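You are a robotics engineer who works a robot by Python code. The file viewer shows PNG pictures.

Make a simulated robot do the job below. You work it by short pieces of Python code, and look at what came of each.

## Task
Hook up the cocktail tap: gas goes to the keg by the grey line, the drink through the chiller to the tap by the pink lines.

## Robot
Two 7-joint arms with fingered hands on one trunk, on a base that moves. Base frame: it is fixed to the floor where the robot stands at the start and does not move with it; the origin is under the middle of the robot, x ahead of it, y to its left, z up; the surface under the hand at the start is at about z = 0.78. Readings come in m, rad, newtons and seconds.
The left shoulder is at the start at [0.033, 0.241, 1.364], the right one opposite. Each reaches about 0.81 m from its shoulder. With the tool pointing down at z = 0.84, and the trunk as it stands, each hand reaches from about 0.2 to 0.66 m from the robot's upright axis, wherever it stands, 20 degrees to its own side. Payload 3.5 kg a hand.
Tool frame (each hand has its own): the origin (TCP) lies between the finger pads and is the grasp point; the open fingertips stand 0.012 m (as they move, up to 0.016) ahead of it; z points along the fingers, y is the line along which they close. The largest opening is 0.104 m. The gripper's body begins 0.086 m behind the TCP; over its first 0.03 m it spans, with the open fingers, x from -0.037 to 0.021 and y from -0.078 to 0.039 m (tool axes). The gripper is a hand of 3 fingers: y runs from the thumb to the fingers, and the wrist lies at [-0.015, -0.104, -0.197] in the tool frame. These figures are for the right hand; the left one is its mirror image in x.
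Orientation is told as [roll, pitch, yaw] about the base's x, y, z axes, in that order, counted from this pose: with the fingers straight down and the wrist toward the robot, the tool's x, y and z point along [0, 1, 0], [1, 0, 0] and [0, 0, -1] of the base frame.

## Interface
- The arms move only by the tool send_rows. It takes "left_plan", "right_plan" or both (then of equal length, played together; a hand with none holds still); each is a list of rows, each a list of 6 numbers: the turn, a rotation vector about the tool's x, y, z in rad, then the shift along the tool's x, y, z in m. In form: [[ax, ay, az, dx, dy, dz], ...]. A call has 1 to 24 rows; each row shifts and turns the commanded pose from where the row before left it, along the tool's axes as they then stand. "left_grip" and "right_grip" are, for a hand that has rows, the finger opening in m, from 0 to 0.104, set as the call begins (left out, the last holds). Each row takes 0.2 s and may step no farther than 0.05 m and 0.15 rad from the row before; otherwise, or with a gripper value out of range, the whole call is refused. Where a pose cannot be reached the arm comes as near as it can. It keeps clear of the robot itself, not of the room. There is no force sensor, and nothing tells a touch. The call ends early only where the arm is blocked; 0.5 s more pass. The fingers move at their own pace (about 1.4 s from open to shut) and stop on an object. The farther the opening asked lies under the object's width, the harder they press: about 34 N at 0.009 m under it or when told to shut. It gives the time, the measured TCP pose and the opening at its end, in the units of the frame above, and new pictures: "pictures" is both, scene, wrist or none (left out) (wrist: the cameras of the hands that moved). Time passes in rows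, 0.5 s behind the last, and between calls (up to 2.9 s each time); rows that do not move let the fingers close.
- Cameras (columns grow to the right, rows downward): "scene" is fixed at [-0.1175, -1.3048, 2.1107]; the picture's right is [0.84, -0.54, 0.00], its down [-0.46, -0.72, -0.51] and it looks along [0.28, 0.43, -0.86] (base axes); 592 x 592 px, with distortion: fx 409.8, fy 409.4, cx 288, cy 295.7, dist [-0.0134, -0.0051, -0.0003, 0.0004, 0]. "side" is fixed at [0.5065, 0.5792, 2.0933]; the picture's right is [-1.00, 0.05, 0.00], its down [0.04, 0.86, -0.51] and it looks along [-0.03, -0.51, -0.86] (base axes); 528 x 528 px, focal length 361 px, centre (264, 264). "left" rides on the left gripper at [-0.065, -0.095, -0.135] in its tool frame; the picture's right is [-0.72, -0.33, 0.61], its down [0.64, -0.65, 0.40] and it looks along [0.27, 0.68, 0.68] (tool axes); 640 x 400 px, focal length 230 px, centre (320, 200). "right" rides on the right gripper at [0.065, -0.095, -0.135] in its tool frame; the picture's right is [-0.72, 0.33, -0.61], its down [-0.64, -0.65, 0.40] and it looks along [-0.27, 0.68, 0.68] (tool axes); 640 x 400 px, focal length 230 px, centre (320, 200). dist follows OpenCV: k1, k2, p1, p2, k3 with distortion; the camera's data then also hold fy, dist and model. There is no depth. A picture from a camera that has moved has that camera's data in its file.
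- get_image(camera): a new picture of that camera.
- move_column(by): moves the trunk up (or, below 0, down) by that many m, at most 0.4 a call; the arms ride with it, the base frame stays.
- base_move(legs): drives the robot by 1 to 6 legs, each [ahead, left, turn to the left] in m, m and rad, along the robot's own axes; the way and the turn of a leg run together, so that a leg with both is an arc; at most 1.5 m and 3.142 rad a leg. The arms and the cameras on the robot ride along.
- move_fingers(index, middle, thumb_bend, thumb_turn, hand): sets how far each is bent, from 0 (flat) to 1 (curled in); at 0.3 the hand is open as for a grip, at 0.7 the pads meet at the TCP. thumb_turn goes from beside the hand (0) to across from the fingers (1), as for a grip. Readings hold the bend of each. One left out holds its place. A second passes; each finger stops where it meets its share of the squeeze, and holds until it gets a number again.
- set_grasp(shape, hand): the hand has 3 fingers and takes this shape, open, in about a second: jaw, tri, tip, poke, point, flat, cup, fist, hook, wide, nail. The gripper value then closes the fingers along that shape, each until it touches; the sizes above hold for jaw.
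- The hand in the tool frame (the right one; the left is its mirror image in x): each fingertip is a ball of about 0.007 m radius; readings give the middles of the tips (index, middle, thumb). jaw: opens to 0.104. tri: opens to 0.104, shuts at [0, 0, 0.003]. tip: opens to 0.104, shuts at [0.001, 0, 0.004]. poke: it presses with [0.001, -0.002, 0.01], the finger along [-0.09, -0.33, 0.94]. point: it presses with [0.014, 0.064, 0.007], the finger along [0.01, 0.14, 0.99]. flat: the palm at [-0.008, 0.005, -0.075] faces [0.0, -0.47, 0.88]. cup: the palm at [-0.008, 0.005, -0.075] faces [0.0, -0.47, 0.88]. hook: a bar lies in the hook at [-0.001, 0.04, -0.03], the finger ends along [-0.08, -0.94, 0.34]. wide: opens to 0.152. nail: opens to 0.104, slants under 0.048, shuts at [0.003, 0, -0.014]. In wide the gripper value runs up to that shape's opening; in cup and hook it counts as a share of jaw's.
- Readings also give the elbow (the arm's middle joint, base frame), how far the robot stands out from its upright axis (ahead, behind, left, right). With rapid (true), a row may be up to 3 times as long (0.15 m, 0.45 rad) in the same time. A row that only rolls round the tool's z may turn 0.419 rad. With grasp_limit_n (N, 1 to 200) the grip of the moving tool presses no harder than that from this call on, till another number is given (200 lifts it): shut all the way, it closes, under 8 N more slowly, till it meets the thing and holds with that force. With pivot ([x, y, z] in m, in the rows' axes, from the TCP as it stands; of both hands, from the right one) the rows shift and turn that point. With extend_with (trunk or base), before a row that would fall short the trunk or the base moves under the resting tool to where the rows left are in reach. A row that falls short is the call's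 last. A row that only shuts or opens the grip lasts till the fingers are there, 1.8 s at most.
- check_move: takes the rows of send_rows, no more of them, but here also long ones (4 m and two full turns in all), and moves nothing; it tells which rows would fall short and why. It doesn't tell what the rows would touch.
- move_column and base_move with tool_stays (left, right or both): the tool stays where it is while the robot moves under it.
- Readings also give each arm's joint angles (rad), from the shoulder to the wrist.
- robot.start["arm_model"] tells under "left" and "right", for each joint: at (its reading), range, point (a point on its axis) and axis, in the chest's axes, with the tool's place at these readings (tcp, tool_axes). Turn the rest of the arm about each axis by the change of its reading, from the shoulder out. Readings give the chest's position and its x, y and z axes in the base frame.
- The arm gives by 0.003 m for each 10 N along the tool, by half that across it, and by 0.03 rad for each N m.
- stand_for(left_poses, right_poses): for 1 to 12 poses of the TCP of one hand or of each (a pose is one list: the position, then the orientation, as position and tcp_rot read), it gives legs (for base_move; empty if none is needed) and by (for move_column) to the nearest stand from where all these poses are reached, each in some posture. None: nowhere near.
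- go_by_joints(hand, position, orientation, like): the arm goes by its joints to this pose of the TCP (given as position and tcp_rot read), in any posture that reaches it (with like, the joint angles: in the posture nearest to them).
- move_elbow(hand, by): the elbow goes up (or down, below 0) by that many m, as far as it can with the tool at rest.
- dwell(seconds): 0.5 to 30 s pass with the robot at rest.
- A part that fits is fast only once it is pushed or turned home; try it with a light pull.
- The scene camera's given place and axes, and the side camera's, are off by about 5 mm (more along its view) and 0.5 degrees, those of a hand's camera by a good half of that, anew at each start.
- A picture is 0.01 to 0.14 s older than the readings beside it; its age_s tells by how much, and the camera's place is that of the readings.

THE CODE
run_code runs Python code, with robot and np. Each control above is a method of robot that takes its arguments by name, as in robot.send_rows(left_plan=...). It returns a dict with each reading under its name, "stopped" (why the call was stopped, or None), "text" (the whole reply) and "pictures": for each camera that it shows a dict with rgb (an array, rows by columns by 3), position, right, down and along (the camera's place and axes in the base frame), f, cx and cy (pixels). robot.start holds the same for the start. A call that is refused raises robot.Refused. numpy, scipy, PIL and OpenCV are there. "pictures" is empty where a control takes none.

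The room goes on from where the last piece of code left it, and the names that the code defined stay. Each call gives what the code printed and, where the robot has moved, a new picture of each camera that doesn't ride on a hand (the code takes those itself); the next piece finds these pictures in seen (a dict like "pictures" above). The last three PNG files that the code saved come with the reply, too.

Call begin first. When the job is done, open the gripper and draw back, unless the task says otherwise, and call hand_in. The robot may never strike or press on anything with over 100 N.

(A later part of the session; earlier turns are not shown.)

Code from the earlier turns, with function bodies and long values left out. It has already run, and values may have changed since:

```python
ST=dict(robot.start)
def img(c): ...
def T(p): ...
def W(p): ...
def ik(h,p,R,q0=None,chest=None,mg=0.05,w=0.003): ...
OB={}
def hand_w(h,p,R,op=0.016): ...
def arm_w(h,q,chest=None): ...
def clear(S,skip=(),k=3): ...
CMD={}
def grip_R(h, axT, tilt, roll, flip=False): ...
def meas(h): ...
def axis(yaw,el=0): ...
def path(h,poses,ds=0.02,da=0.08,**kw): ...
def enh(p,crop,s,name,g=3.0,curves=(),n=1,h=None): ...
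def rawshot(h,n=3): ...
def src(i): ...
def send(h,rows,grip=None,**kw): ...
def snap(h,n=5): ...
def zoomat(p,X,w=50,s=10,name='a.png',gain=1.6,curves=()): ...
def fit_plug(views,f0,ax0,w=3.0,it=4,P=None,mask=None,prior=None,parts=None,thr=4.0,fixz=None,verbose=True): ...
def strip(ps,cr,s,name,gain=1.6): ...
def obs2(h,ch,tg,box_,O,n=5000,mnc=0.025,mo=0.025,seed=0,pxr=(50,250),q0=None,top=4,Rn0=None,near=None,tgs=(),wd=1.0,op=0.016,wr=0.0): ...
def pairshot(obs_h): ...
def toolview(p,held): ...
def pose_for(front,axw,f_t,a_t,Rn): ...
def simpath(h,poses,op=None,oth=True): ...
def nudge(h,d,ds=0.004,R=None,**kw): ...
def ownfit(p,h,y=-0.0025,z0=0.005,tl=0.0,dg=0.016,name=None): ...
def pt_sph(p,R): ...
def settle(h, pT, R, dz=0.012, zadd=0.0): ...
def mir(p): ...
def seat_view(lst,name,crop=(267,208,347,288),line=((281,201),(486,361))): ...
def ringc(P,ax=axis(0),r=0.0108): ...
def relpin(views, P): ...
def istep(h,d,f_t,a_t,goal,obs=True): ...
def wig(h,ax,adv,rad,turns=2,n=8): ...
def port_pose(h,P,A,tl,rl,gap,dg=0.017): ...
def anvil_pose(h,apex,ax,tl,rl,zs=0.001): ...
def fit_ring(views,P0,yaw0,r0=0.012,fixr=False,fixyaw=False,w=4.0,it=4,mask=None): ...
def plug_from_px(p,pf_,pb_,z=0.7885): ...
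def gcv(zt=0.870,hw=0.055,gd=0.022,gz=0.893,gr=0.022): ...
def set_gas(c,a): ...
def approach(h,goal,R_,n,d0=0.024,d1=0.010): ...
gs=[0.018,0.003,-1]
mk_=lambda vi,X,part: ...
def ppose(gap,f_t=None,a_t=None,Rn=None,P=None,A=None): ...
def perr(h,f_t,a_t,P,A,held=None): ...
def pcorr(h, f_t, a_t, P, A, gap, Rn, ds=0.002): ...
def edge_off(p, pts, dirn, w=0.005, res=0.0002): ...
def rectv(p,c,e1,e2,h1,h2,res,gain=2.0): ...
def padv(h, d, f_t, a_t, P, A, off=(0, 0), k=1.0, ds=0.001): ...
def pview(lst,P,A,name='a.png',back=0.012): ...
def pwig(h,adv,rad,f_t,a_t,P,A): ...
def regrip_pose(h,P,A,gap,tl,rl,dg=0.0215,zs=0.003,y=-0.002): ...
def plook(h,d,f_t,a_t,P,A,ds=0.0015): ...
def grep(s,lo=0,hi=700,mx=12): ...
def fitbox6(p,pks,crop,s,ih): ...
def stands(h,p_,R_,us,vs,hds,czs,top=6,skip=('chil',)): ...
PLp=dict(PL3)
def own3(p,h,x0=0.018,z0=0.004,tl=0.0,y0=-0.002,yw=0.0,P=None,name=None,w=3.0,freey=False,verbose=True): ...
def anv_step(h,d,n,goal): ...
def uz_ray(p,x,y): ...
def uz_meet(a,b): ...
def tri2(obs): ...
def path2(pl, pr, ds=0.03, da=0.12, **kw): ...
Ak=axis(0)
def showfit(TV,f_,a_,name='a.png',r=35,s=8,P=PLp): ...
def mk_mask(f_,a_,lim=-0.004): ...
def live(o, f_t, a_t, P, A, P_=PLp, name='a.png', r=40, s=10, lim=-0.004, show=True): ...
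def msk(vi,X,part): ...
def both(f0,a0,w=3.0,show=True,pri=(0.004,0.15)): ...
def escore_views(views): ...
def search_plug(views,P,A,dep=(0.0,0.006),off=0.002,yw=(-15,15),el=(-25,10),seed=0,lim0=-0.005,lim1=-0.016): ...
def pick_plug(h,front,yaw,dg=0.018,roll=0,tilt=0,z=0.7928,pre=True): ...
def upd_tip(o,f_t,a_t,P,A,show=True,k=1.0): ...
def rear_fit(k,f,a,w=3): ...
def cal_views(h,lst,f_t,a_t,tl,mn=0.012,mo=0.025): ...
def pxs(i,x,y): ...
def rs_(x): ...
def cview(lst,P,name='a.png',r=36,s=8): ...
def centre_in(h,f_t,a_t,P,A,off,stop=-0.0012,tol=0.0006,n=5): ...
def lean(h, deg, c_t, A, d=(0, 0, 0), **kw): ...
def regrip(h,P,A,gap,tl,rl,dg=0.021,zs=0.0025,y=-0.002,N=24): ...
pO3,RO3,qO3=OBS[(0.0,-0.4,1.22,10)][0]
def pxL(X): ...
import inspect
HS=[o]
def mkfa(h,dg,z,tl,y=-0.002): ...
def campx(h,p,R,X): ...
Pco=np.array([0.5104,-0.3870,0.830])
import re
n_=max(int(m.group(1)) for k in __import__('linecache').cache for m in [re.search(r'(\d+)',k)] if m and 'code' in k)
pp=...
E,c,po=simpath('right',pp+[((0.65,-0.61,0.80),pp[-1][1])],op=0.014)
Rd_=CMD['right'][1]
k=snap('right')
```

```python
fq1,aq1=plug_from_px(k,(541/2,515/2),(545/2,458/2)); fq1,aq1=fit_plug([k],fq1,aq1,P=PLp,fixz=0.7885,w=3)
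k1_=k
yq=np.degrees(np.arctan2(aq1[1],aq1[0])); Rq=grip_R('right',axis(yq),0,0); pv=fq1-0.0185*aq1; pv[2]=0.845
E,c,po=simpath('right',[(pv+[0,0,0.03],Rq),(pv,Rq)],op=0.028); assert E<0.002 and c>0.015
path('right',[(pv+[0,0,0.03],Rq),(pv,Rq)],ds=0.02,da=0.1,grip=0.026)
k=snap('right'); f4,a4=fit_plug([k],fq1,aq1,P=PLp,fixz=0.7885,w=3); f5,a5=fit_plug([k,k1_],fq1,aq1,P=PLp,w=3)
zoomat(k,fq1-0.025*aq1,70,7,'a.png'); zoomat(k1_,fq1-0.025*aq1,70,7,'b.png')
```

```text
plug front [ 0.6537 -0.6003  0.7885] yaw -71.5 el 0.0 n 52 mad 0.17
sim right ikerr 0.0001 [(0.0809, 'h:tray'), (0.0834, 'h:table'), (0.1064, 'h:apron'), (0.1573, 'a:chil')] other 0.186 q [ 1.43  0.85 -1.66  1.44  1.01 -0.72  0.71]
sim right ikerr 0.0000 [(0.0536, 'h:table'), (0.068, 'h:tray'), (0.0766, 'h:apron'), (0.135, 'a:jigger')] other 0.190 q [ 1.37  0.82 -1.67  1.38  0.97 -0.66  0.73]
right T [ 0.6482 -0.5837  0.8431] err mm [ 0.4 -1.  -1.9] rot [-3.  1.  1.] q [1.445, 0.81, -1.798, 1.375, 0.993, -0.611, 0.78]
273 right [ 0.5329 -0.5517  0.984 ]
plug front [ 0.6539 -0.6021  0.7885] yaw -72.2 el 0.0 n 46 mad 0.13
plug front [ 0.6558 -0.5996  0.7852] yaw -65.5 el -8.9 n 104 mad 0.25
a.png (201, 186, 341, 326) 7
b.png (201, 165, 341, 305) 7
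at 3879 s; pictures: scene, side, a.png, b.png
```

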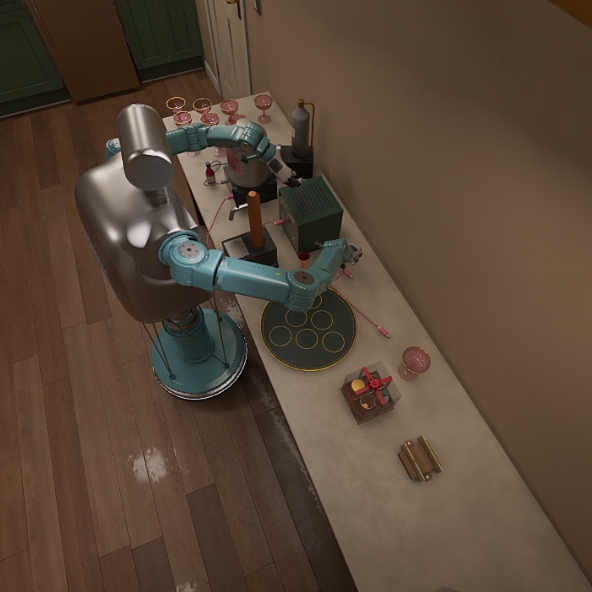

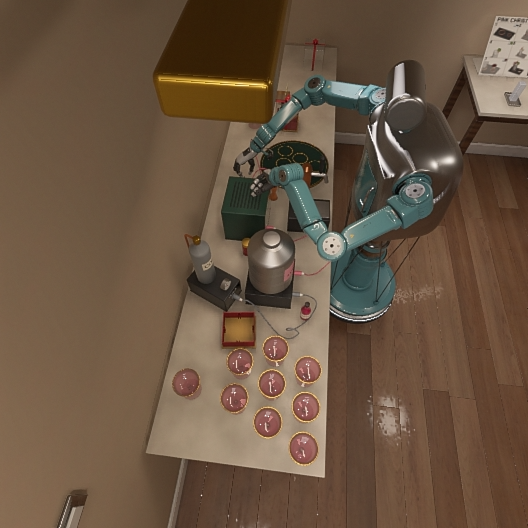

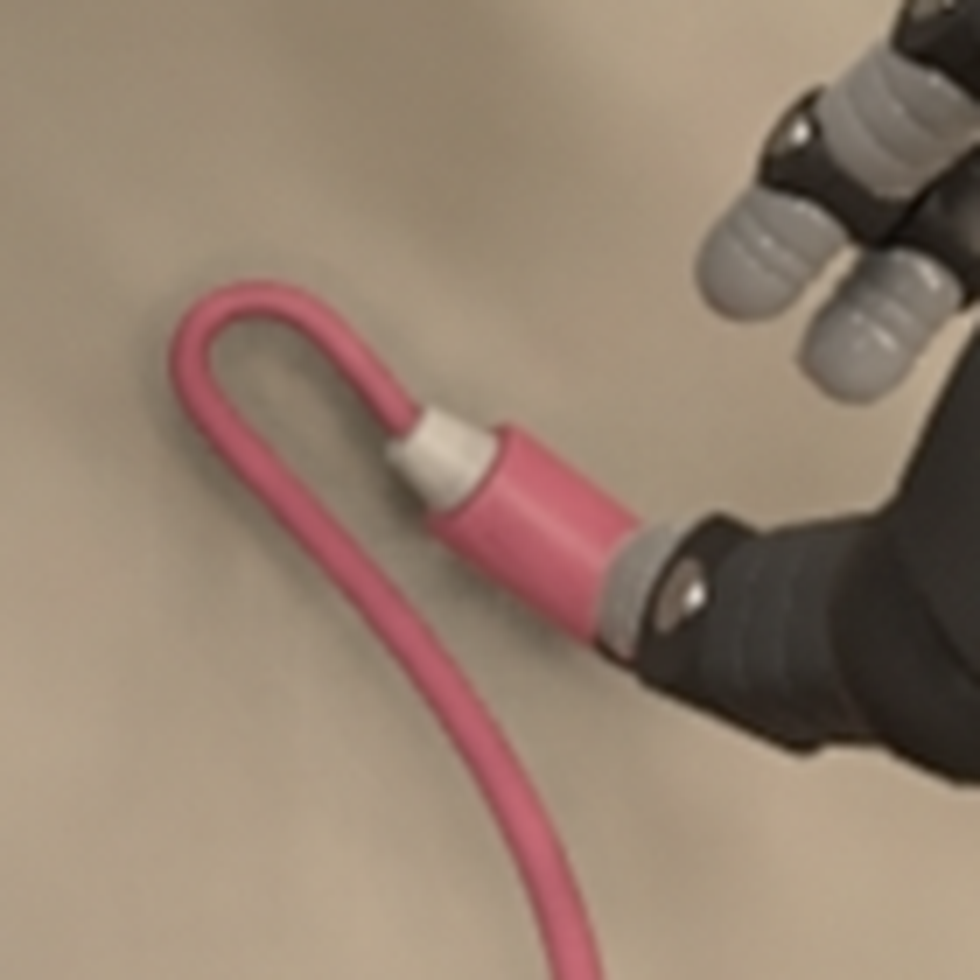

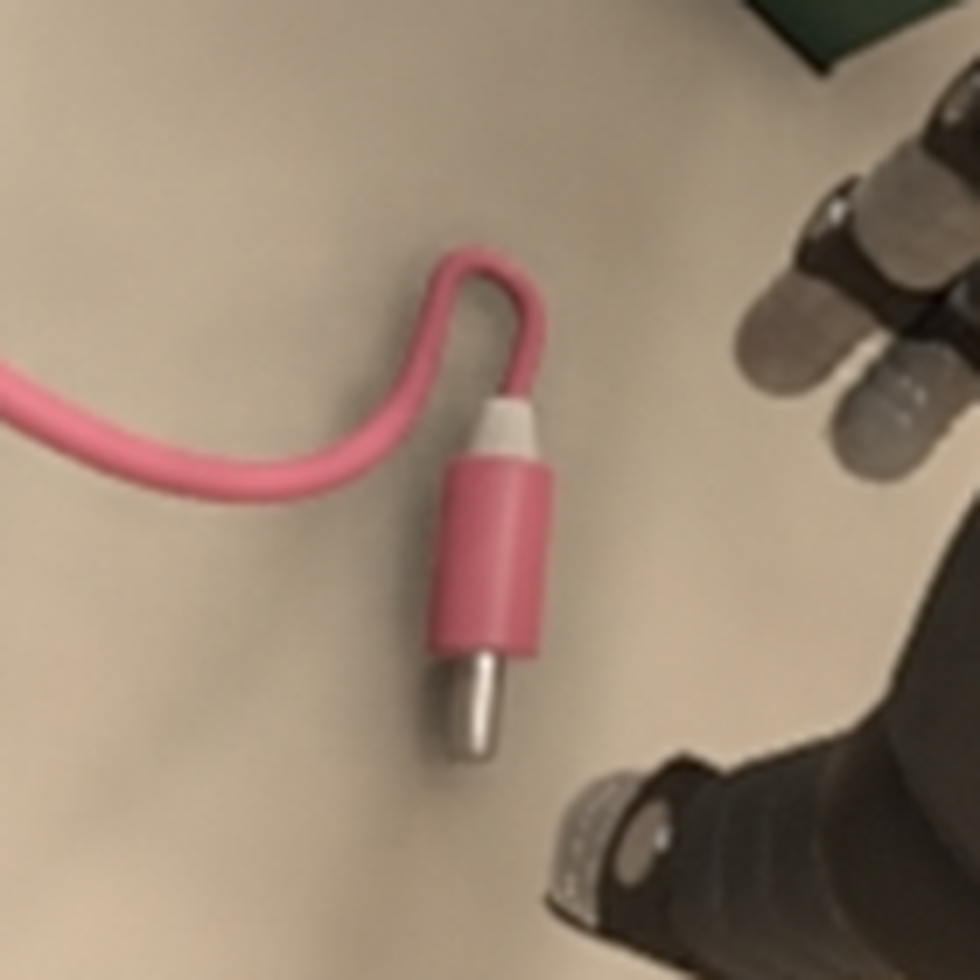

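```python
fq1=(f4+fq1)/2; yq=-72.0; aq1=axis(yq)
pk,Rp=pick_plug('right',fq1+0.016*aq1+0.001*np.array([-aq1[1],aq1[0],0]),yq,dg=0.0185,z=0.7938)
k=rawshot('right',3); enh(k,(220,160,400,320),5,'b.png',g=1.5)
t,Rm=meas('right'); pk0=fq1-0.0185*aq1-T(Rp@[0,-0.0015,0]); d=pk0-T(t); d[2]=0; print(d)
nudge('right',d,ds=0.004); nudge('right',[0,0,-0.001],ds=0.001)
k=rawshot('right',3); gs[:]=[0.018,0.004,0]; own3(k,'right',*gs,P=PLp,name='a.png'); print(ST['right_fingertips'])
f4,a4=rear_fit(k,fq1,aq1); t,Rm=meas('right'); print(T(t),'front in tool',Rm.T@(W(f4)-t),Rm.T@W(a4))
```

```text
sim right ikerr 0.0000 [(0.0264, 'h:table'), (0.0483, 'h:tray'), (0.0494, 'h:apron'), (0.1297, 'a:jigger')] other 0.206 q [ 1.4   0.78 -1.81  1.27  1.03 -0.53  0.73]
at pick [(0.0024, 'table'), (0.0254, 'apron'), (0.0357, 'tray'), (0.0594, 'jigger')]
right T [ 0.6562 -0.6002  0.8045] err mm [ 0.8 -2.2 -1.3] rot [-1.  3.  3.] q [1.367, 0.761, -1.799, 1.22, 1.037, -0.506, 0.702]
 e [ 0.9 -1.5 -1.4] [-1.  2.  2.]
right T [ 0.655  -0.5976  0.7932] err mm [ 0.5 -1.1 -2. ] rot [-2.  3.  5.] q [1.342, 0.747, -1.794, 1.199, 1.014, -0.49, 0.717]
 at [-0.6  0.9 -0.1] z 0.7937320736133125
right T [ 0.6543 -0.5983  0.7929] err mm [-0.3 -1.8 -1.3] rot [-2.  3.  5.] q [1.339, 0.747, -1.794, 1.201, 1.005, -0.489, 0.724]
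[-0.0044  0.015   0.    ]
right T [ 0.6488 -0.5829  0.7937] err mm [-1.4 -1.4 -0.5] rot [-2.  3.  5.] q [1.328, 0.737, -1.777, 1.232, 0.941, -0.52, 0.789]
right T [ 0.65   -0.5822  0.7924] err mm [-0.2 -0.7 -0.8] rot [-2.  3.  5.] q [1.328, 0.731, -1.777, 1.225, 0.944, -0.52, 0.785]
right dg 0.0178 z 0.0011 tilt 4.5 y -0.0020 n 26 mad 0.14
[[0.0086, 0.0202, 0.0044], [-0.0094, 0.0193, 0.0041], [-0.0009, -0.0204, 0.0024]]
plug front [ 0.6541 -0.6027  0.7885] yaw -74.4 el -0.0 n 26 mad 0.26
[ 0.6498 -0.5833  0.7921] front in tool [-0.0198 -0.0019  0.0036] [-0.9991 -0.0431  0.0018]
at 3884 s; pictures: scene, side, b.png, a.png
```

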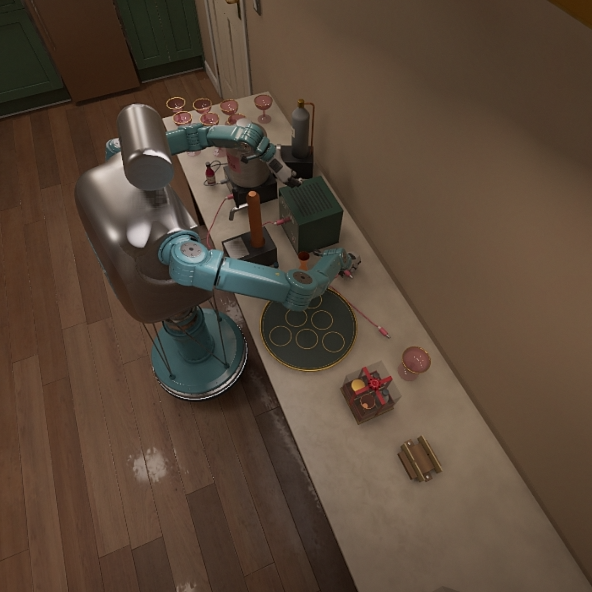

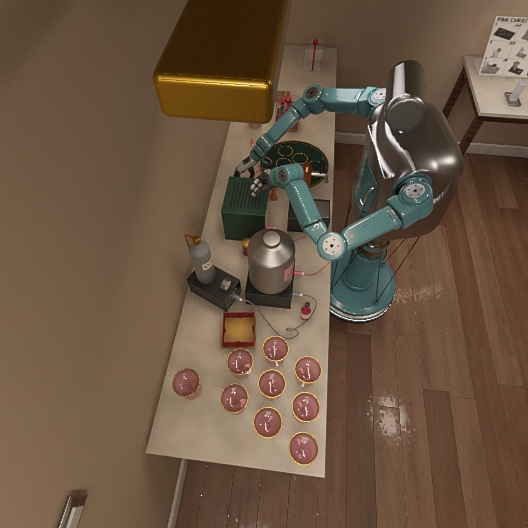

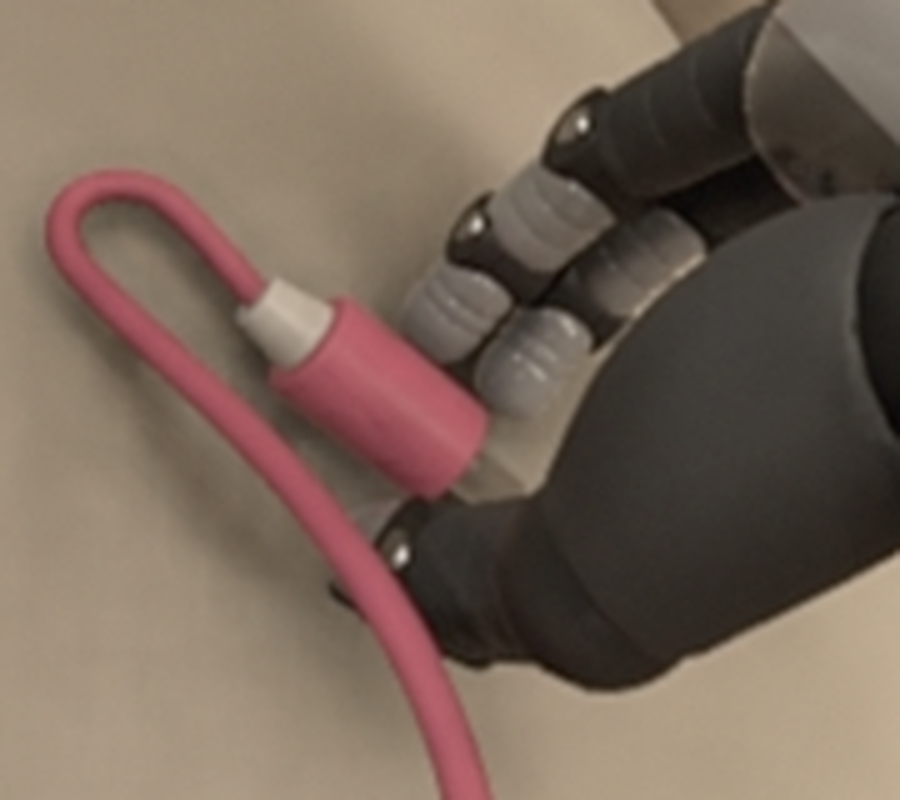

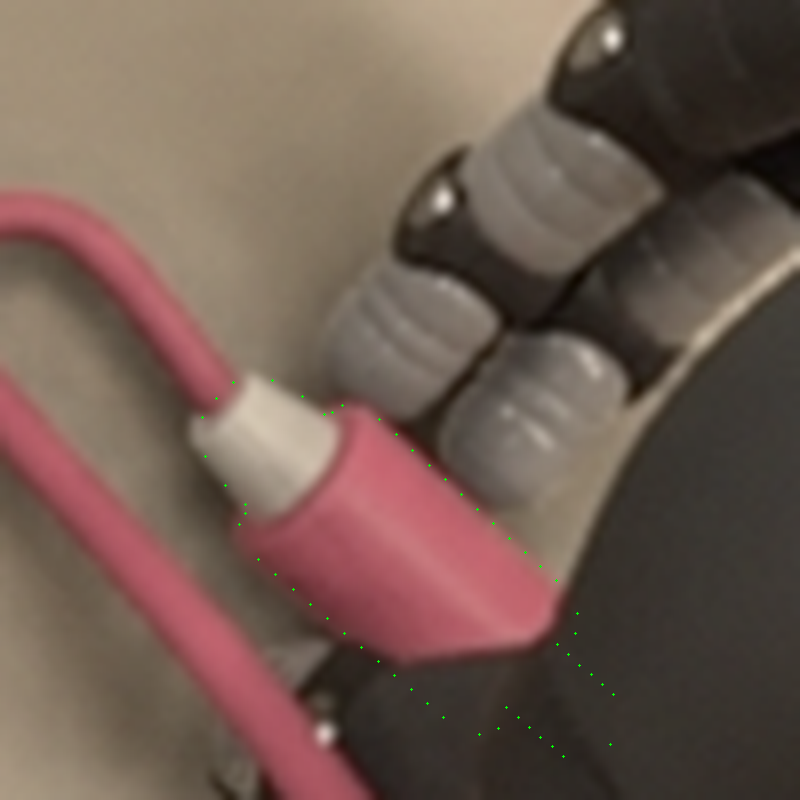

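```python
nudge('right',0.0012*aq1,ds=0.001)
send('right',[[0]*6]*12,grip=0.0,grasp_limit_n=3); k=rawshot('right',3); gs[:]=[0.0175,0.003,2]; own3(k,'right',*gs,P=PLp,w=2.0); print(ST['right_opening'],ST['right_fingertips'])
nudge('right',[0,0,0.02],ds=0.007); k=rawshot('right',3); own3(k,'right',*gs,P=PLp,w=2.0,name='a.png'); print(ST['right_opening'],ST['right_fingertips'])
pAn,RAn,nA=anvil_pose('right',(0.565,-0.426,0.97),axis(0),8,42,zs=0.001)
ppR=[((0.64,-0.58,0.88),CMD['right'][1]),((0.61,-0.56,0.96),grip_R('right',axis(-45),3,10)),((0.585,-0.52,1.0),grip_R('right',axis(-20),6,28)),(pAn+0.04*nA,RAn)]
E,c,po=simpath('right',ppR+[(pAn,RAn)],op=0.014)
if E<0.002 and po>0.02 and ST['right_opening']>0.012:
    path('right',ppR,ds=0.025,da=0.1); k=snap('right'); own3(k,'right',*gs,P=PLp,w=2.0,name='b.png'); print(ST['right_opening'],ST['right_fingertips'])
    enh(k,(0,0,640,400),2,'c.png',g=1.4)
```

```text
right T [ 0.6495 -0.5839  0.7918] err mm [-1.1 -1.2 -1.4] rot [-0.  6. -5.] q [1.325, 0.733, -1.772, 1.225, 0.939, -0.522, 0.796]
right dg 0.0161 z 0.0009 tilt -0.5 y -0.0020 n 26 mad 0.25
0.015 [[0.0087, 0.013, 0.0043], [-0.0081, 0.0145, 0.0038], [-0.0004, -0.0163, 0.0026]]
right T [ 0.6516 -0.5842  0.8115] err mm [ 1.  -1.5 -1.7] rot [-2.  5. -5.] q [1.358, 0.761, -1.761, 1.274, 0.956, -0.564, 0.782]
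right dg 0.0163 z 0.0010 tilt 0.9 y -0.0020 n 26 mad 0.20
0.015 [[0.0087, 0.013, 0.0043], [-0.0089, 0.0154, 0.0036], [-0.0004, -0.0163, 0.0026]]
sim right ikerr 0.0000 [(0.0544, 'h:table'), (0.0712, 'h:tray'), (0.0774, 'h:apron'), (0.1051, 'h:chil')] other 0.182 q [ 1.48  0.87 -1.74  1.5   0.98 -0.72  0.8 ]
sim right ikerr 0.0001 [(0.0975, 'h:chil'), (0.1106, 'h:jigger'), (0.1138, 'h:tray'), (0.169, 'a:chil')] other 0.194 q [ 1.6   1.06 -1.73  1.72  1.32 -0.54  0.16]
sim right ikerr 0.0001 [(0.0774, 'h:chil'), (0.1212, 'h:jigger'), (0.1713, 'h:tray'), (0.1944, 'h:sbottle')] other 0.149 q [ 1.24  1.1  -1.29  1.69  2.15 -0.5  -1.  ]
sim right ikerr 0.0001 [(0.04, 'h:chil'), (0.1221, 'h:jigger'), (0.1598, 'h:tower'), (0.17, 'a:chil')] other 0.096 q [ 1.03  0.88 -1.    1.46  2.5  -0.82 -1.53]
sim right ikerr 0.0000 [(0.0055, 'h:chil'), (0.0963, 'h:jigger'), (0.1326, 'a:chil'), (0.1399, 'h:sbottle')] other 0.077 q [ 1.    0.8  -1.02  1.41  2.48 -0.79 -1.57]
right T [ 0.5634 -0.4576  1.0073] err mm [-1.5 -0.3 -1.3] rot [-4. -3. -4.] q [1.023, 0.881, -1.0, 1.471, 2.492, -0.817, -1.522]
274 right [ 0.4783 -0.6163  1.0386]
right dg 0.0160 z 0.0007 tilt -2.9 y -0.0020 n 27 mad 0.14
0.0135 [[0.0087, 0.013, 0.0043], [-0.0084, 0.0152, 0.004], [-0.0004, -0.0163, 0.0026]]
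at 3894 s; pictures: scene, side, a.png, b.png, c.png
```

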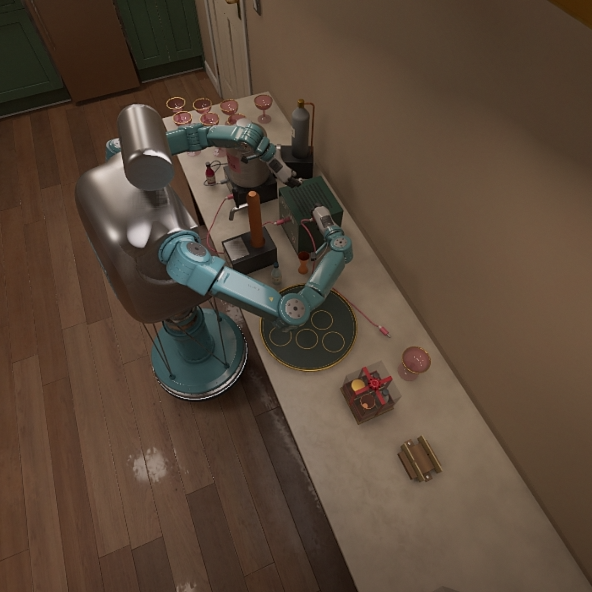

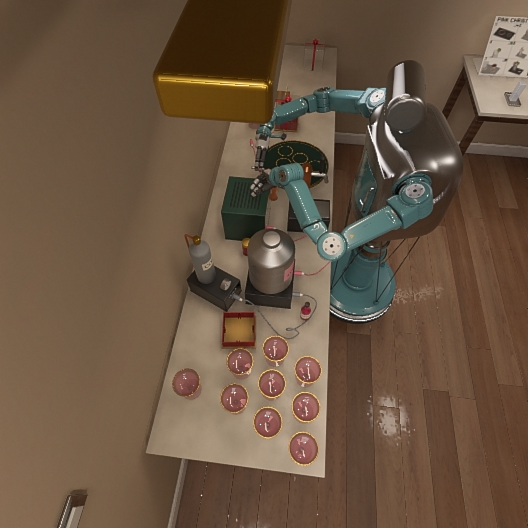

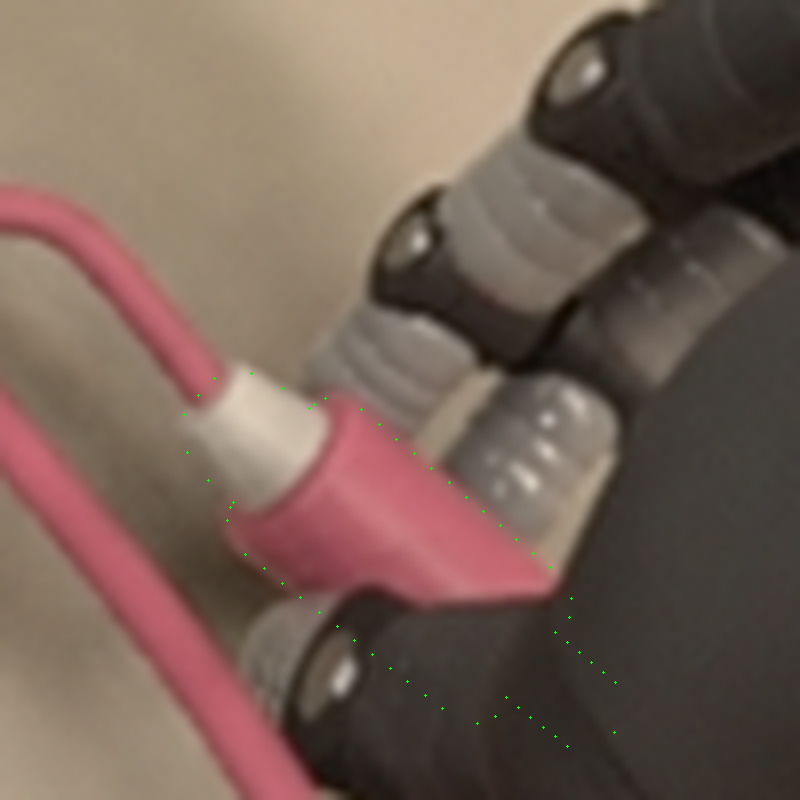

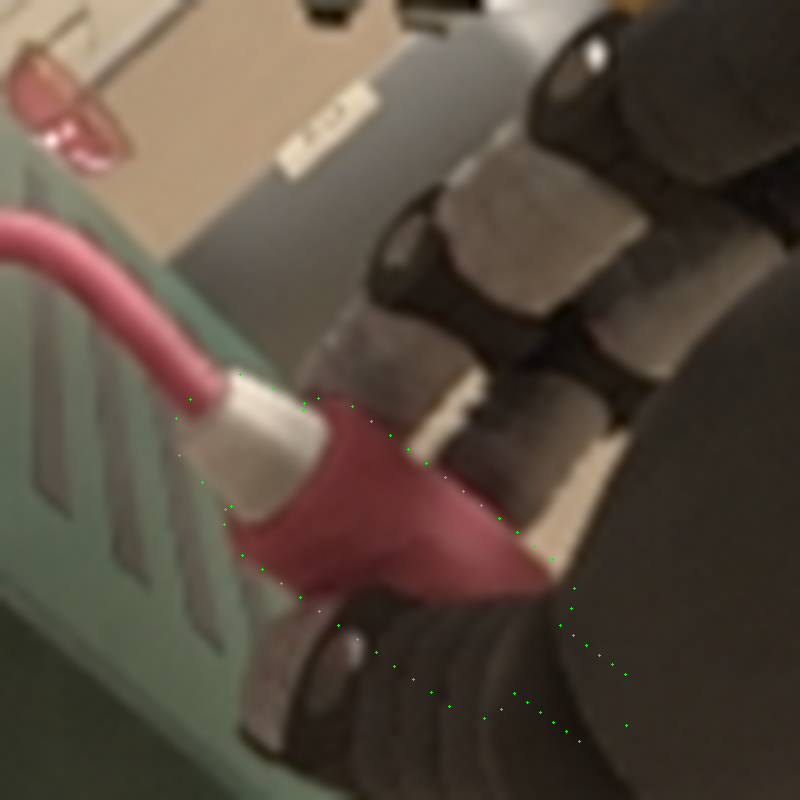

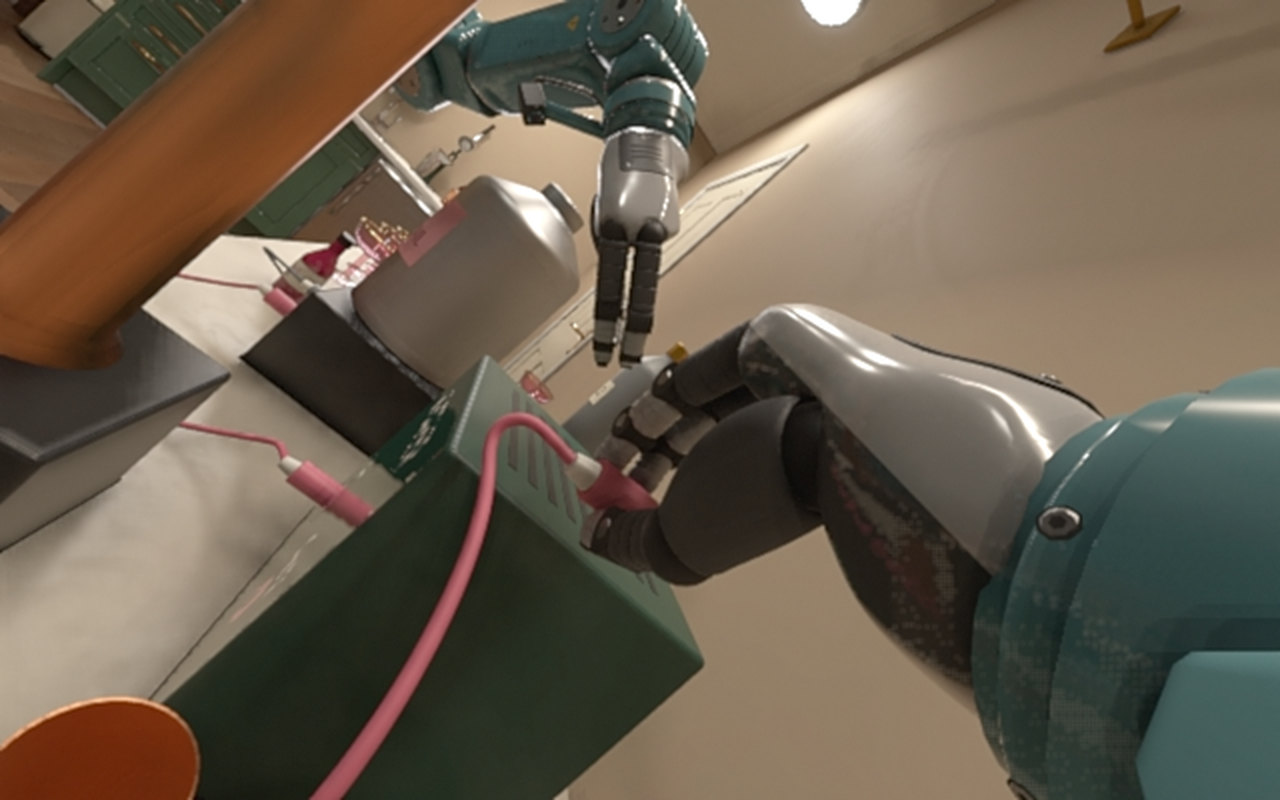

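```python
ch=(np.array(ST['chest position']),np.array(ST['chest axes']).T)
q0_=np.array([1.2,0.7,-1.65,1.8,1.2,-0.5,-0.3])
for tl in (-3,0,3,6,9):
    f_t,a_t=mkfa('right',0.016,0.0,tl)
    for ro in (5,10,15,20):
        out=[]
        for gap in (0.018,0.010,0.005):
            p_,R_=pose_for(Pco-gap*Ak,Ak,f_t,a_t,grip_R('right',Ak,tl,ro))
            q_,e_=ik('right',W(p_),R_,q0_,ch)
            ch_=clear(hand_w('right',W(p_),R_,0.014),k=2); ca_=clear(arm_w('right',q_,ch),k=1)
            out.append((ch_,ca_))
        print(tl,ro,*[ '| %s %s'%(a_,b_) for a_,b_ in out])
```

```text
-3 5 | [(-0.0174, 'chil'), (0.0325, 'jigger')] [(-0.0003, 'chil')] | [(-0.025, 'chil'), (0.0299, 'jigger')] [(-0.0012, 'chil')] | [(-0.0287, 'chil'), (0.0288, 'jigger')] [(-0.0013, 'chil')]
-3 10 | [(-0.0153, 'chil'), (0.0273, 'jigger')] [(0.0115, 'chil')] | [(-0.0233, 'chil'), (0.0247, 'jigger')] [(0.0107, 'chil')] | [(-0.0269, 'chil'), (0.0236, 'jigger')] [(0.0107, 'chil')]
-3 15 | [(-0.0137, 'chil'), (0.022, 'jigger')] [(0.023, 'chil')] | [(-0.0216, 'chil'), (0.0194, 'jigger')] [(0.0224, 'chil')] | [(-0.0264, 'chil'), (0.0182, 'jigger')] [(0.0224, 'chil')]
-3 20 | [(-0.0127, 'chil'), (0.016, 'jigger')] [(0.0338, 'chil')] | [(-0.0199, 'chil'), (0.0131, 'jigger')] [(0.0332, 'chil')] | [(-0.0249, 'chil'), (0.0118, 'jigger')] [(0.0332, 'chil')]
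0 5 | [(-0.0112, 'chil'), (0.0335, 'jigger')] [(0.0022, 'chil')] | [(-0.0186, 'chil'), (0.0307, 'jigger')] [(-0.0001, 'chil')] | [(-0.0236, 'chil'), (0.0293, 'jigger')] [(-0.0008, 'chil')]
0 10 | [(-0.0095, 'chil'), (0.0286, 'jigger')] [(0.0135, 'chil')] | [(-0.0172, 'chil'), (0.0257, 'jigger')] [(0.0116, 'chil')] | [(-0.0222, 'chil'), (0.0243, 'jigger')] [(0.0111, 'chil')]
0 15 | [(-0.0082, 'chil'), (0.0235, 'jigger')] [(0.0248, 'chil')] | [(-0.0159, 'chil'), (0.0205, 'jigger')] [(0.0232, 'chil')] | [(-0.0209, 'chil'), (0.019, 'jigger')] [(0.0228, 'chil')]
0 20 | [(-0.0072, 'chil'), (0.0177, 'jigger')] [(0.0354, 'chil')] | [(-0.0146, 'chil'), (0.0143, 'jigger')] [(0.0341, 'chil')] | [(-0.0196, 'chil'), (0.0127, 'jigger')] [(0.0337, 'chil')]
3 5 | [(-0.0046, 'chil'), (0.032, 'tapb')] [(0.0058, 'chil')] | [(-0.0123, 'chil'), (0.0315, 'jigger')] [(0.0023, 'chil')] | [(-0.0171, 'chil'), (0.03, 'jigger')] [(0.0008, 'chil')]
3 10 | [(-0.0033, 'chil'), (0.0299, 'jigger')] [(0.0164, 'chil')] | [(-0.0111, 'chil'), (0.0267, 'jigger')] [(0.0136, 'chil')] | [(-0.0161, 'chil'), (0.0251, 'jigger')] [(0.0123, 'chil')]
3 15 | [(-0.0023, 'chil'), (0.0252, 'jigger')] [(0.0273, 'chil')] | [(-0.0101, 'chil'), (0.0217, 'jigger')] [(0.0249, 'chil')] | [(-0.0151, 'chil'), (0.0199, 'jigger')] [(0.0239, 'chil')]
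3 20 | [(-0.0016, 'chil'), (0.016, 'sbottle')] [(0.036, 'jigger')] | [(-0.0092, 'chil'), (0.0157, 'jigger')] [(0.0356, 'chil')] | [(-0.0141, 'chil'), (0.0138, 'jigger')] [(0.0347, 'chil')]
6 5 | [(0.0021, 'chil'), (0.0293, 'tapb')] [(0.0102, 'chil')] | [(-0.0057, 'chil'), (0.0324, 'jigger')] [(0.0058, 'chil')] | [(-0.0106, 'chil'), (0.0307, 'jigger')] [(0.0036, 'chil')]
6 10 | [(0.003, 'chil'), (0.0299, 'tapb')] [(0.0201, 'chil')] | [(-0.0049, 'chil'), (0.0278, 'jigger')] [(0.0164, 'chil')] | [(-0.0099, 'chil'), (0.026, 'jigger')] [(0.0146, 'chil')]
6 15 | [(0.0037, 'chil'), (0.0223, 'sbottle')] [(0.0305, 'chil')] | [(-0.0043, 'chil'), (0.0224, 'sbottle')] [(0.0274, 'chil')] | [(-0.0093, 'chil'), (0.021, 'jigger')] [(0.0258, 'chil')]
6 20 | [(0.0041, 'chil'), (0.0114, 'sbottle')] [(0.0367, 'jigger')] | [(-0.0037, 'chil'), (0.0121, 'sbottle')] [(0.0362, 'jigger')] | [(-0.0087, 'chil'), (0.0128, 'sbottle')] [(0.0362, 'jigger')]
9 5 | [(0.009, 'chil'), (0.0266, 'tapb')] [(0.0154, 'chil')] | [(0.001, 'chil'), (0.0334, 'jigger')] [(0.0102, 'chil')] | [(-0.004, 'chil'), (0.0315, 'jigger')] [(0.0074, 'chil')]
9 10 | [(0.0092, 'chil'), (0.0272, 'tapb')] [(0.0245, 'chil')] | [(0.0012, 'chil'), (0.0287, 'sbottle')] [(0.0201, 'chil')] | [(-0.0038, 'chil'), (0.0271, 'jigger')] [(0.0177, 'chil')]
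9 15 | [(0.0095, 'chil'), (0.0179, 'sbottle')] [(0.0343, 'chil')] | [(0.0015, 'chil'), (0.0179, 'sbottle')] [(0.0305, 'chil')] | [(-0.0035, 'chil'), (0.0179, 'sbottle')] [(0.0284, 'chil')]
9 20 | [(0.007, 'sbottle'), (0.0098, 'chil')] [(0.0377, 'jigger')] | [(0.0018, 'chil'), (0.0071, 'sbottle')] [(0.0365, 'jigger')] | [(-0.0032, 'chil'), (0.0074, 'sbottle')] [(0.0361, 'jigger')]
at 3894 s; pictures: none, as the robot has not moved
```

```python
pAn,RAn,nA=anvil_pose('right',(0.565,-0.426,0.97),axis(0),10,42,zs=0.001)
approach('right',pAn,RAn,nA,d0=0.03,d1=0.012)
KS=[]
for d in (0.003,0.002,0.0015,0.0012,0.001,0.001,0.001,0.001,0.001,0.001,0.001):
    nudge('right',-d*nA,ds=0.0015); k=rawshot('right',3); t=T(k['tc'][0]); own3(k,'right',*gs,P=PLp,w=3.0); KS.append(k)
    print('   along n %.1f lag %.1f'%((t-pAn)@nA*1000,(t-T(CMD['right'][0]))@nA*1000),ST['right_opening'])
    if gs[2]>6.5 or gs[1]<-0.0006 or (t-T(CMD['right'][0]))@nA>0.004: break
own3(k,'right',*gs,P=PLp,name='a.png',w=2.0); print(ST['right_fingertips'])
```

```text
right T [ 0.5639 -0.4416  0.9892] err mm [-0.9 -0.3 -1.6] rot [-2.  5.  2.] q [0.986, 0.843, -1.0, 1.473, 2.466, -0.759, -1.553]
right T [ 0.5666 -0.4378  0.9871] err mm [ 0.7  0.3 -1.8] rot [-5.  0.  3.] q [0.986, 0.833, -1.004, 1.466, 2.457, -0.754, -1.557]
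 off mm [ 1.2 -7.7  7.9] along n 11.0
right T [ 0.5655 -0.4357  0.9852] err mm [-0.4  0.5 -1.5] rot [-5.  0.  3.] q [0.983, 0.827, -1.002, 1.464, 2.454, -0.752, -1.56]
right dg 0.0184 z 0.0006 tilt 8.1 y -0.0020 n 24 mad 0.20
   along n 9.8 lag 0.4 0.0129
right dg 0.0184 z 0.0006 tilt 8.0 y -0.0020 n 24 mad 0.19
[[0.0088, 0.0134, 0.0041], [-0.0089, 0.0136, 0.0037], [0.0004, -0.0149, 0.0037]]
at 3897 s; pictures: scene, side, a.png
```

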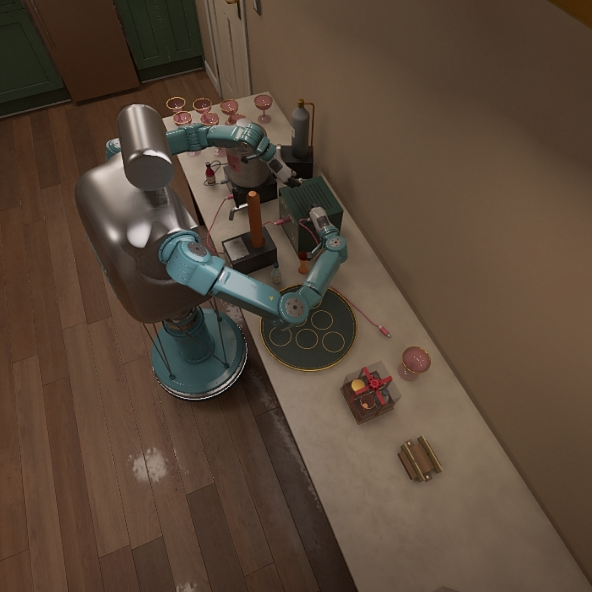

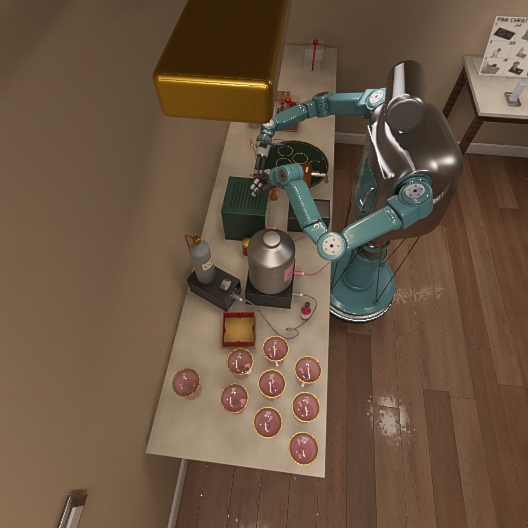

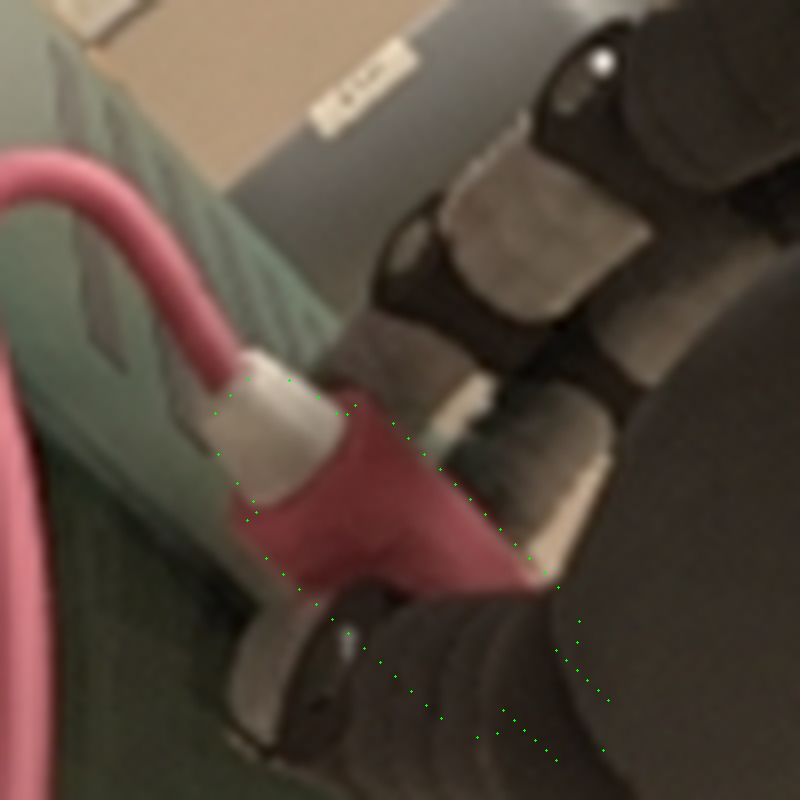

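```python
for ini in ((0.016,0.0005,8),(0.0155,-0.0005,10)): own3(k,'right',*ini,P=PLp,w=2.5)
enh(k,(180,130,420,330),4,'b.png',g=1.4)
path('right',[(pAn+0.035*nA,RAn)],ds=0.008)
k=rawshot('right',3)
for ini in ((0.016,0.0005,0),(0.016,0.0005,8),(0.018,0.0,8)): own3(k,'right',*ini,P=PLp,w=3.0)
own3(k,'right',0.016,0.0005,5,P=PLp,w=3.0,name='a.png'); print(ST['right_opening'],ST['right_fingertips'])
```

```text
right dg 0.0171 z 0.0007 tilt 9.7 y -0.0020 n 27 mad 0.26
right dg 0.0184 z 0.0006 tilt 8.1 y -0.0020 n 24 mad 0.20
right T [ 0.5652 -0.455   1.0034] err mm [ 0.4 -0.9 -1.5] rot [-3. -3.  1.] q [0.993, 0.88, -0.977, 1.496, 2.463, -0.78, -1.529]
right dg 0.0165 z 0.0008 tilt 0.6 y -0.0020 n 26 mad 0.25
right dg 0.0165 z 0.0007 tilt 0.7 y -0.0020 n 26 mad 0.24
right dg 0.0186 z 0.0009 tilt 0.9 y -0.0020 n 25 mad 0.21
right dg 0.0186 z 0.0009 tilt 0.9 y -0.0020 n 25 mad 0.22
0.0125 [[0.009, 0.0127, 0.0045], [-0.0089, 0.0136, 0.0037], [-0.001, -0.0158, 0.0032]]
at 3898 s; pictures: scene, side, b.png, a.png
```

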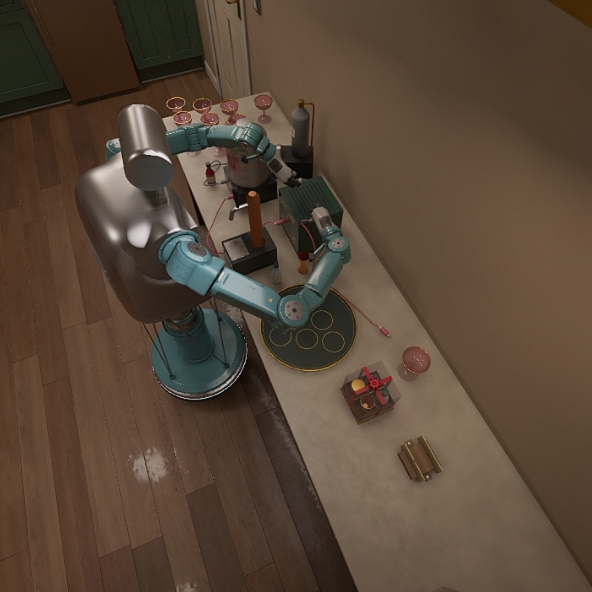

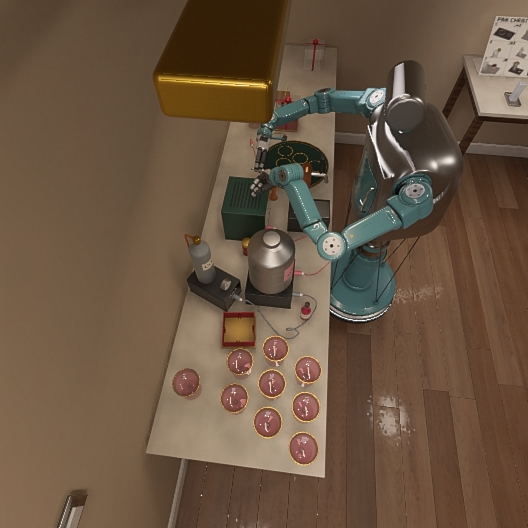

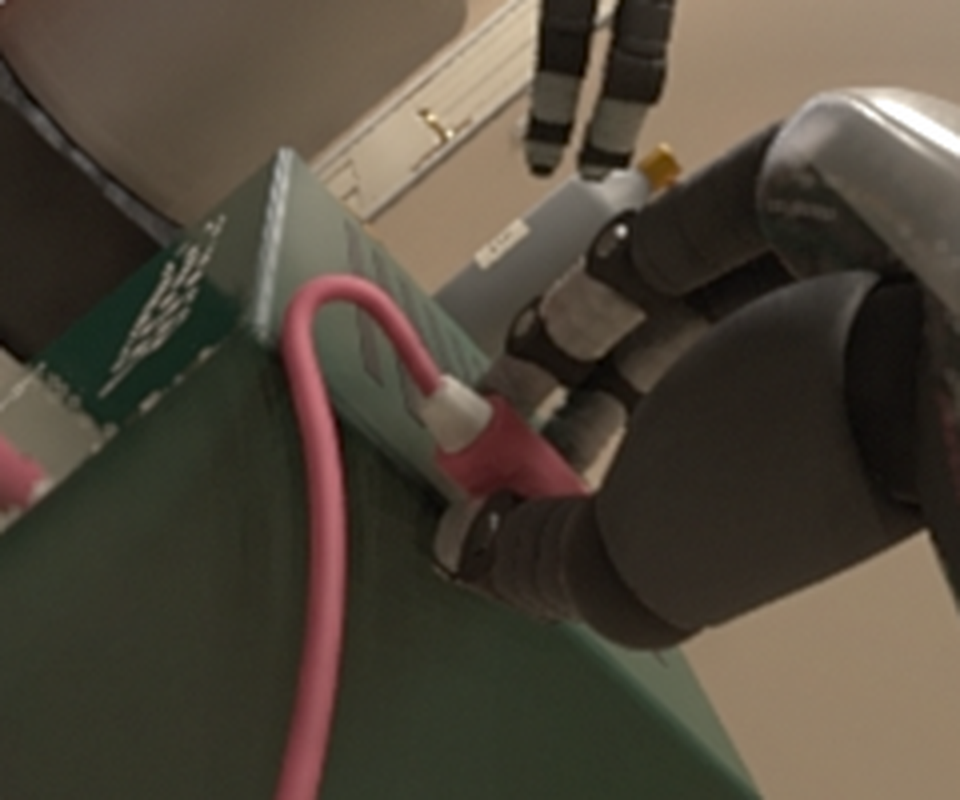

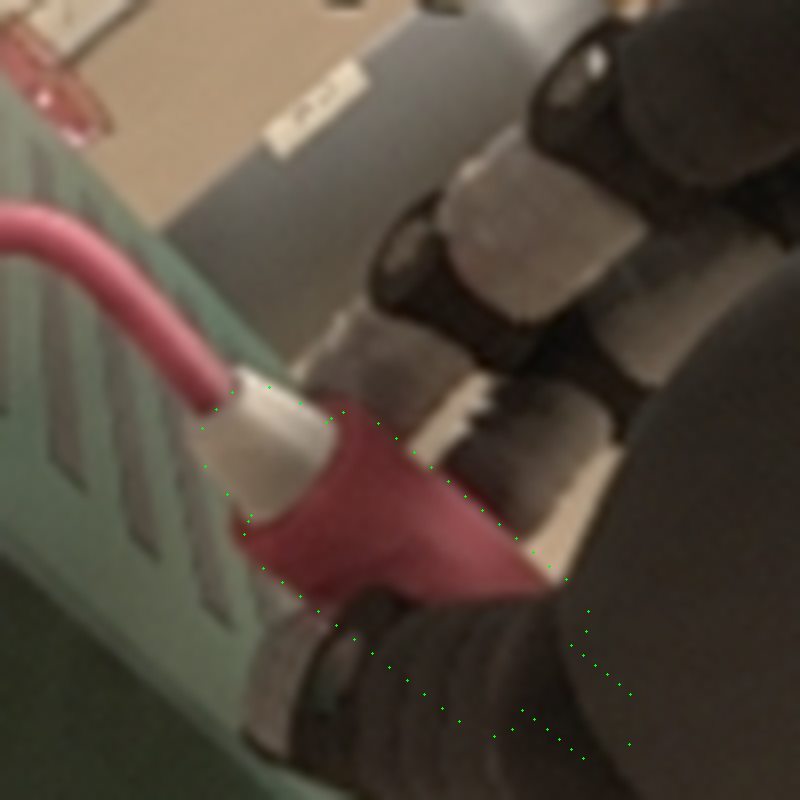

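```python
gs[:]=[0.0163,0.0007,8]
approach('right',pAn,RAn,nA,d0=0.02,d1=0.009)
for d in (0.0015,0.0015,0.0012,0.001,0.001,0.001,0.001):
    nudge('right',-d*nA,ds=0.0015); k=rawshot('right',3); t=T(k['tc'][0]); own3(k,'right',0.0162,gs[1],gs[2]+1,P=PLp,w=2.5)
    print('   along n %.1f lag %.1f'%((t-pAn)@nA*1000,(t-T(CMD['right'][0]))@nA*1000),ST['right_opening'])
    if gs[2]>13.5 or gs[1]<-0.0006 or (t-T(CMD['right'][0]))@nA>0.004: break
own3(k,'right',*gs,P=PLp,name='b.png',w=2.0)
send('right',[[0]*6]*2,grip=0.0,grasp_limit_n=5)
path('right',[(pAn+0.03*nA,RAn)],ds=0.01)
k=rawshot('right',3)
for ini in ((0.016,0.0005,3),(0.016,0.0,11)): own3(k,'right',*ini,P=PLp,w=2.5)
own3(k,'right',0.016,0.0003,7,P=PLp,w=2.5,name='a.png'); print(ST['right_opening'],ST['right_fingertips'])
```

```text
right T [ 0.5637 -0.4403  0.9852] err mm [-1.2 -1.  -3.3] rot [-3. -3.  1.] q [0.969, 0.836, -0.983, 1.477, 2.443, -0.757, -1.55]
right T [ 0.5645 -0.4371  0.9859] err mm [-1.6 -1.5 -2.1] rot [-5.  2.  3.] q [0.974, 0.822, -0.984, 1.463, 2.442, -0.761, -1.545]
 off mm [-0.  -6.2  7.1] along n 9.5
right T [ 0.5653 -0.4364  0.9852] err mm [-0.8 -1.8 -1.6] rot [-5.  0.  2.] q [0.974, 0.817, -0.984, 1.459, 2.44, -0.759, -1.545]
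right dg 0.0166 z 0.0006 tilt 6.3 y -0.0020 n 27 mad 0.16
   along n 7.2 lag -1.4 0.0125
right T [ 0.5643 -0.4343  0.9846] err mm [-1.8 -0.7 -1.1] rot [-5.  2.  3.] q [0.97, 0.815, -0.986, 1.463, 2.436, -0.756, -1.543]
right dg 0.0168 z 0.0007 tilt 12.7 y -0.0020 n 25 mad 0.11
   along n 6.5 lag -0.6 0.0121
right T [ 0.5645 -0.4333  0.9841] err mm [-1.6 -0.5 -0.7] rot [-5.  0.  2.] q [0.97, 0.812, -0.984, 1.457, 2.435, -0.756, -1.546]
right dg 0.0167 z 0.0005 tilt 13.5 y -0.0020 n 25 mad 0.11
   along n 4.3 lag -1.6 0.0121
right dg 0.0167 z 0.0005 tilt 13.6 y -0.0020 n 25 mad 0.12
right T [ 0.5656 -0.4498  1.0013] err mm [0.7 0.9 0.1] rot [-1.  4.  1.] q [0.998, 0.867, -0.991, 1.482, 2.471, -0.777, -1.534]
right dg 0.0168 z 0.0000 tilt 12.6 y -0.0020 n 26 mad 0.25
right dg 0.0169 z 0.0000 tilt 12.7 y -0.0020 n 26 mad 0.23
right dg 0.0168 z 0.0000 tilt 12.6 y -0.0020 n 26 mad 0.24
0.0125 [[0.0091, 0.0135, 0.0037], [-0.0079, 0.0147, 0.003], [0.0, -0.0152, 0.0023]]
at 3906 s; pictures: scene, side, b.png, a.png
```

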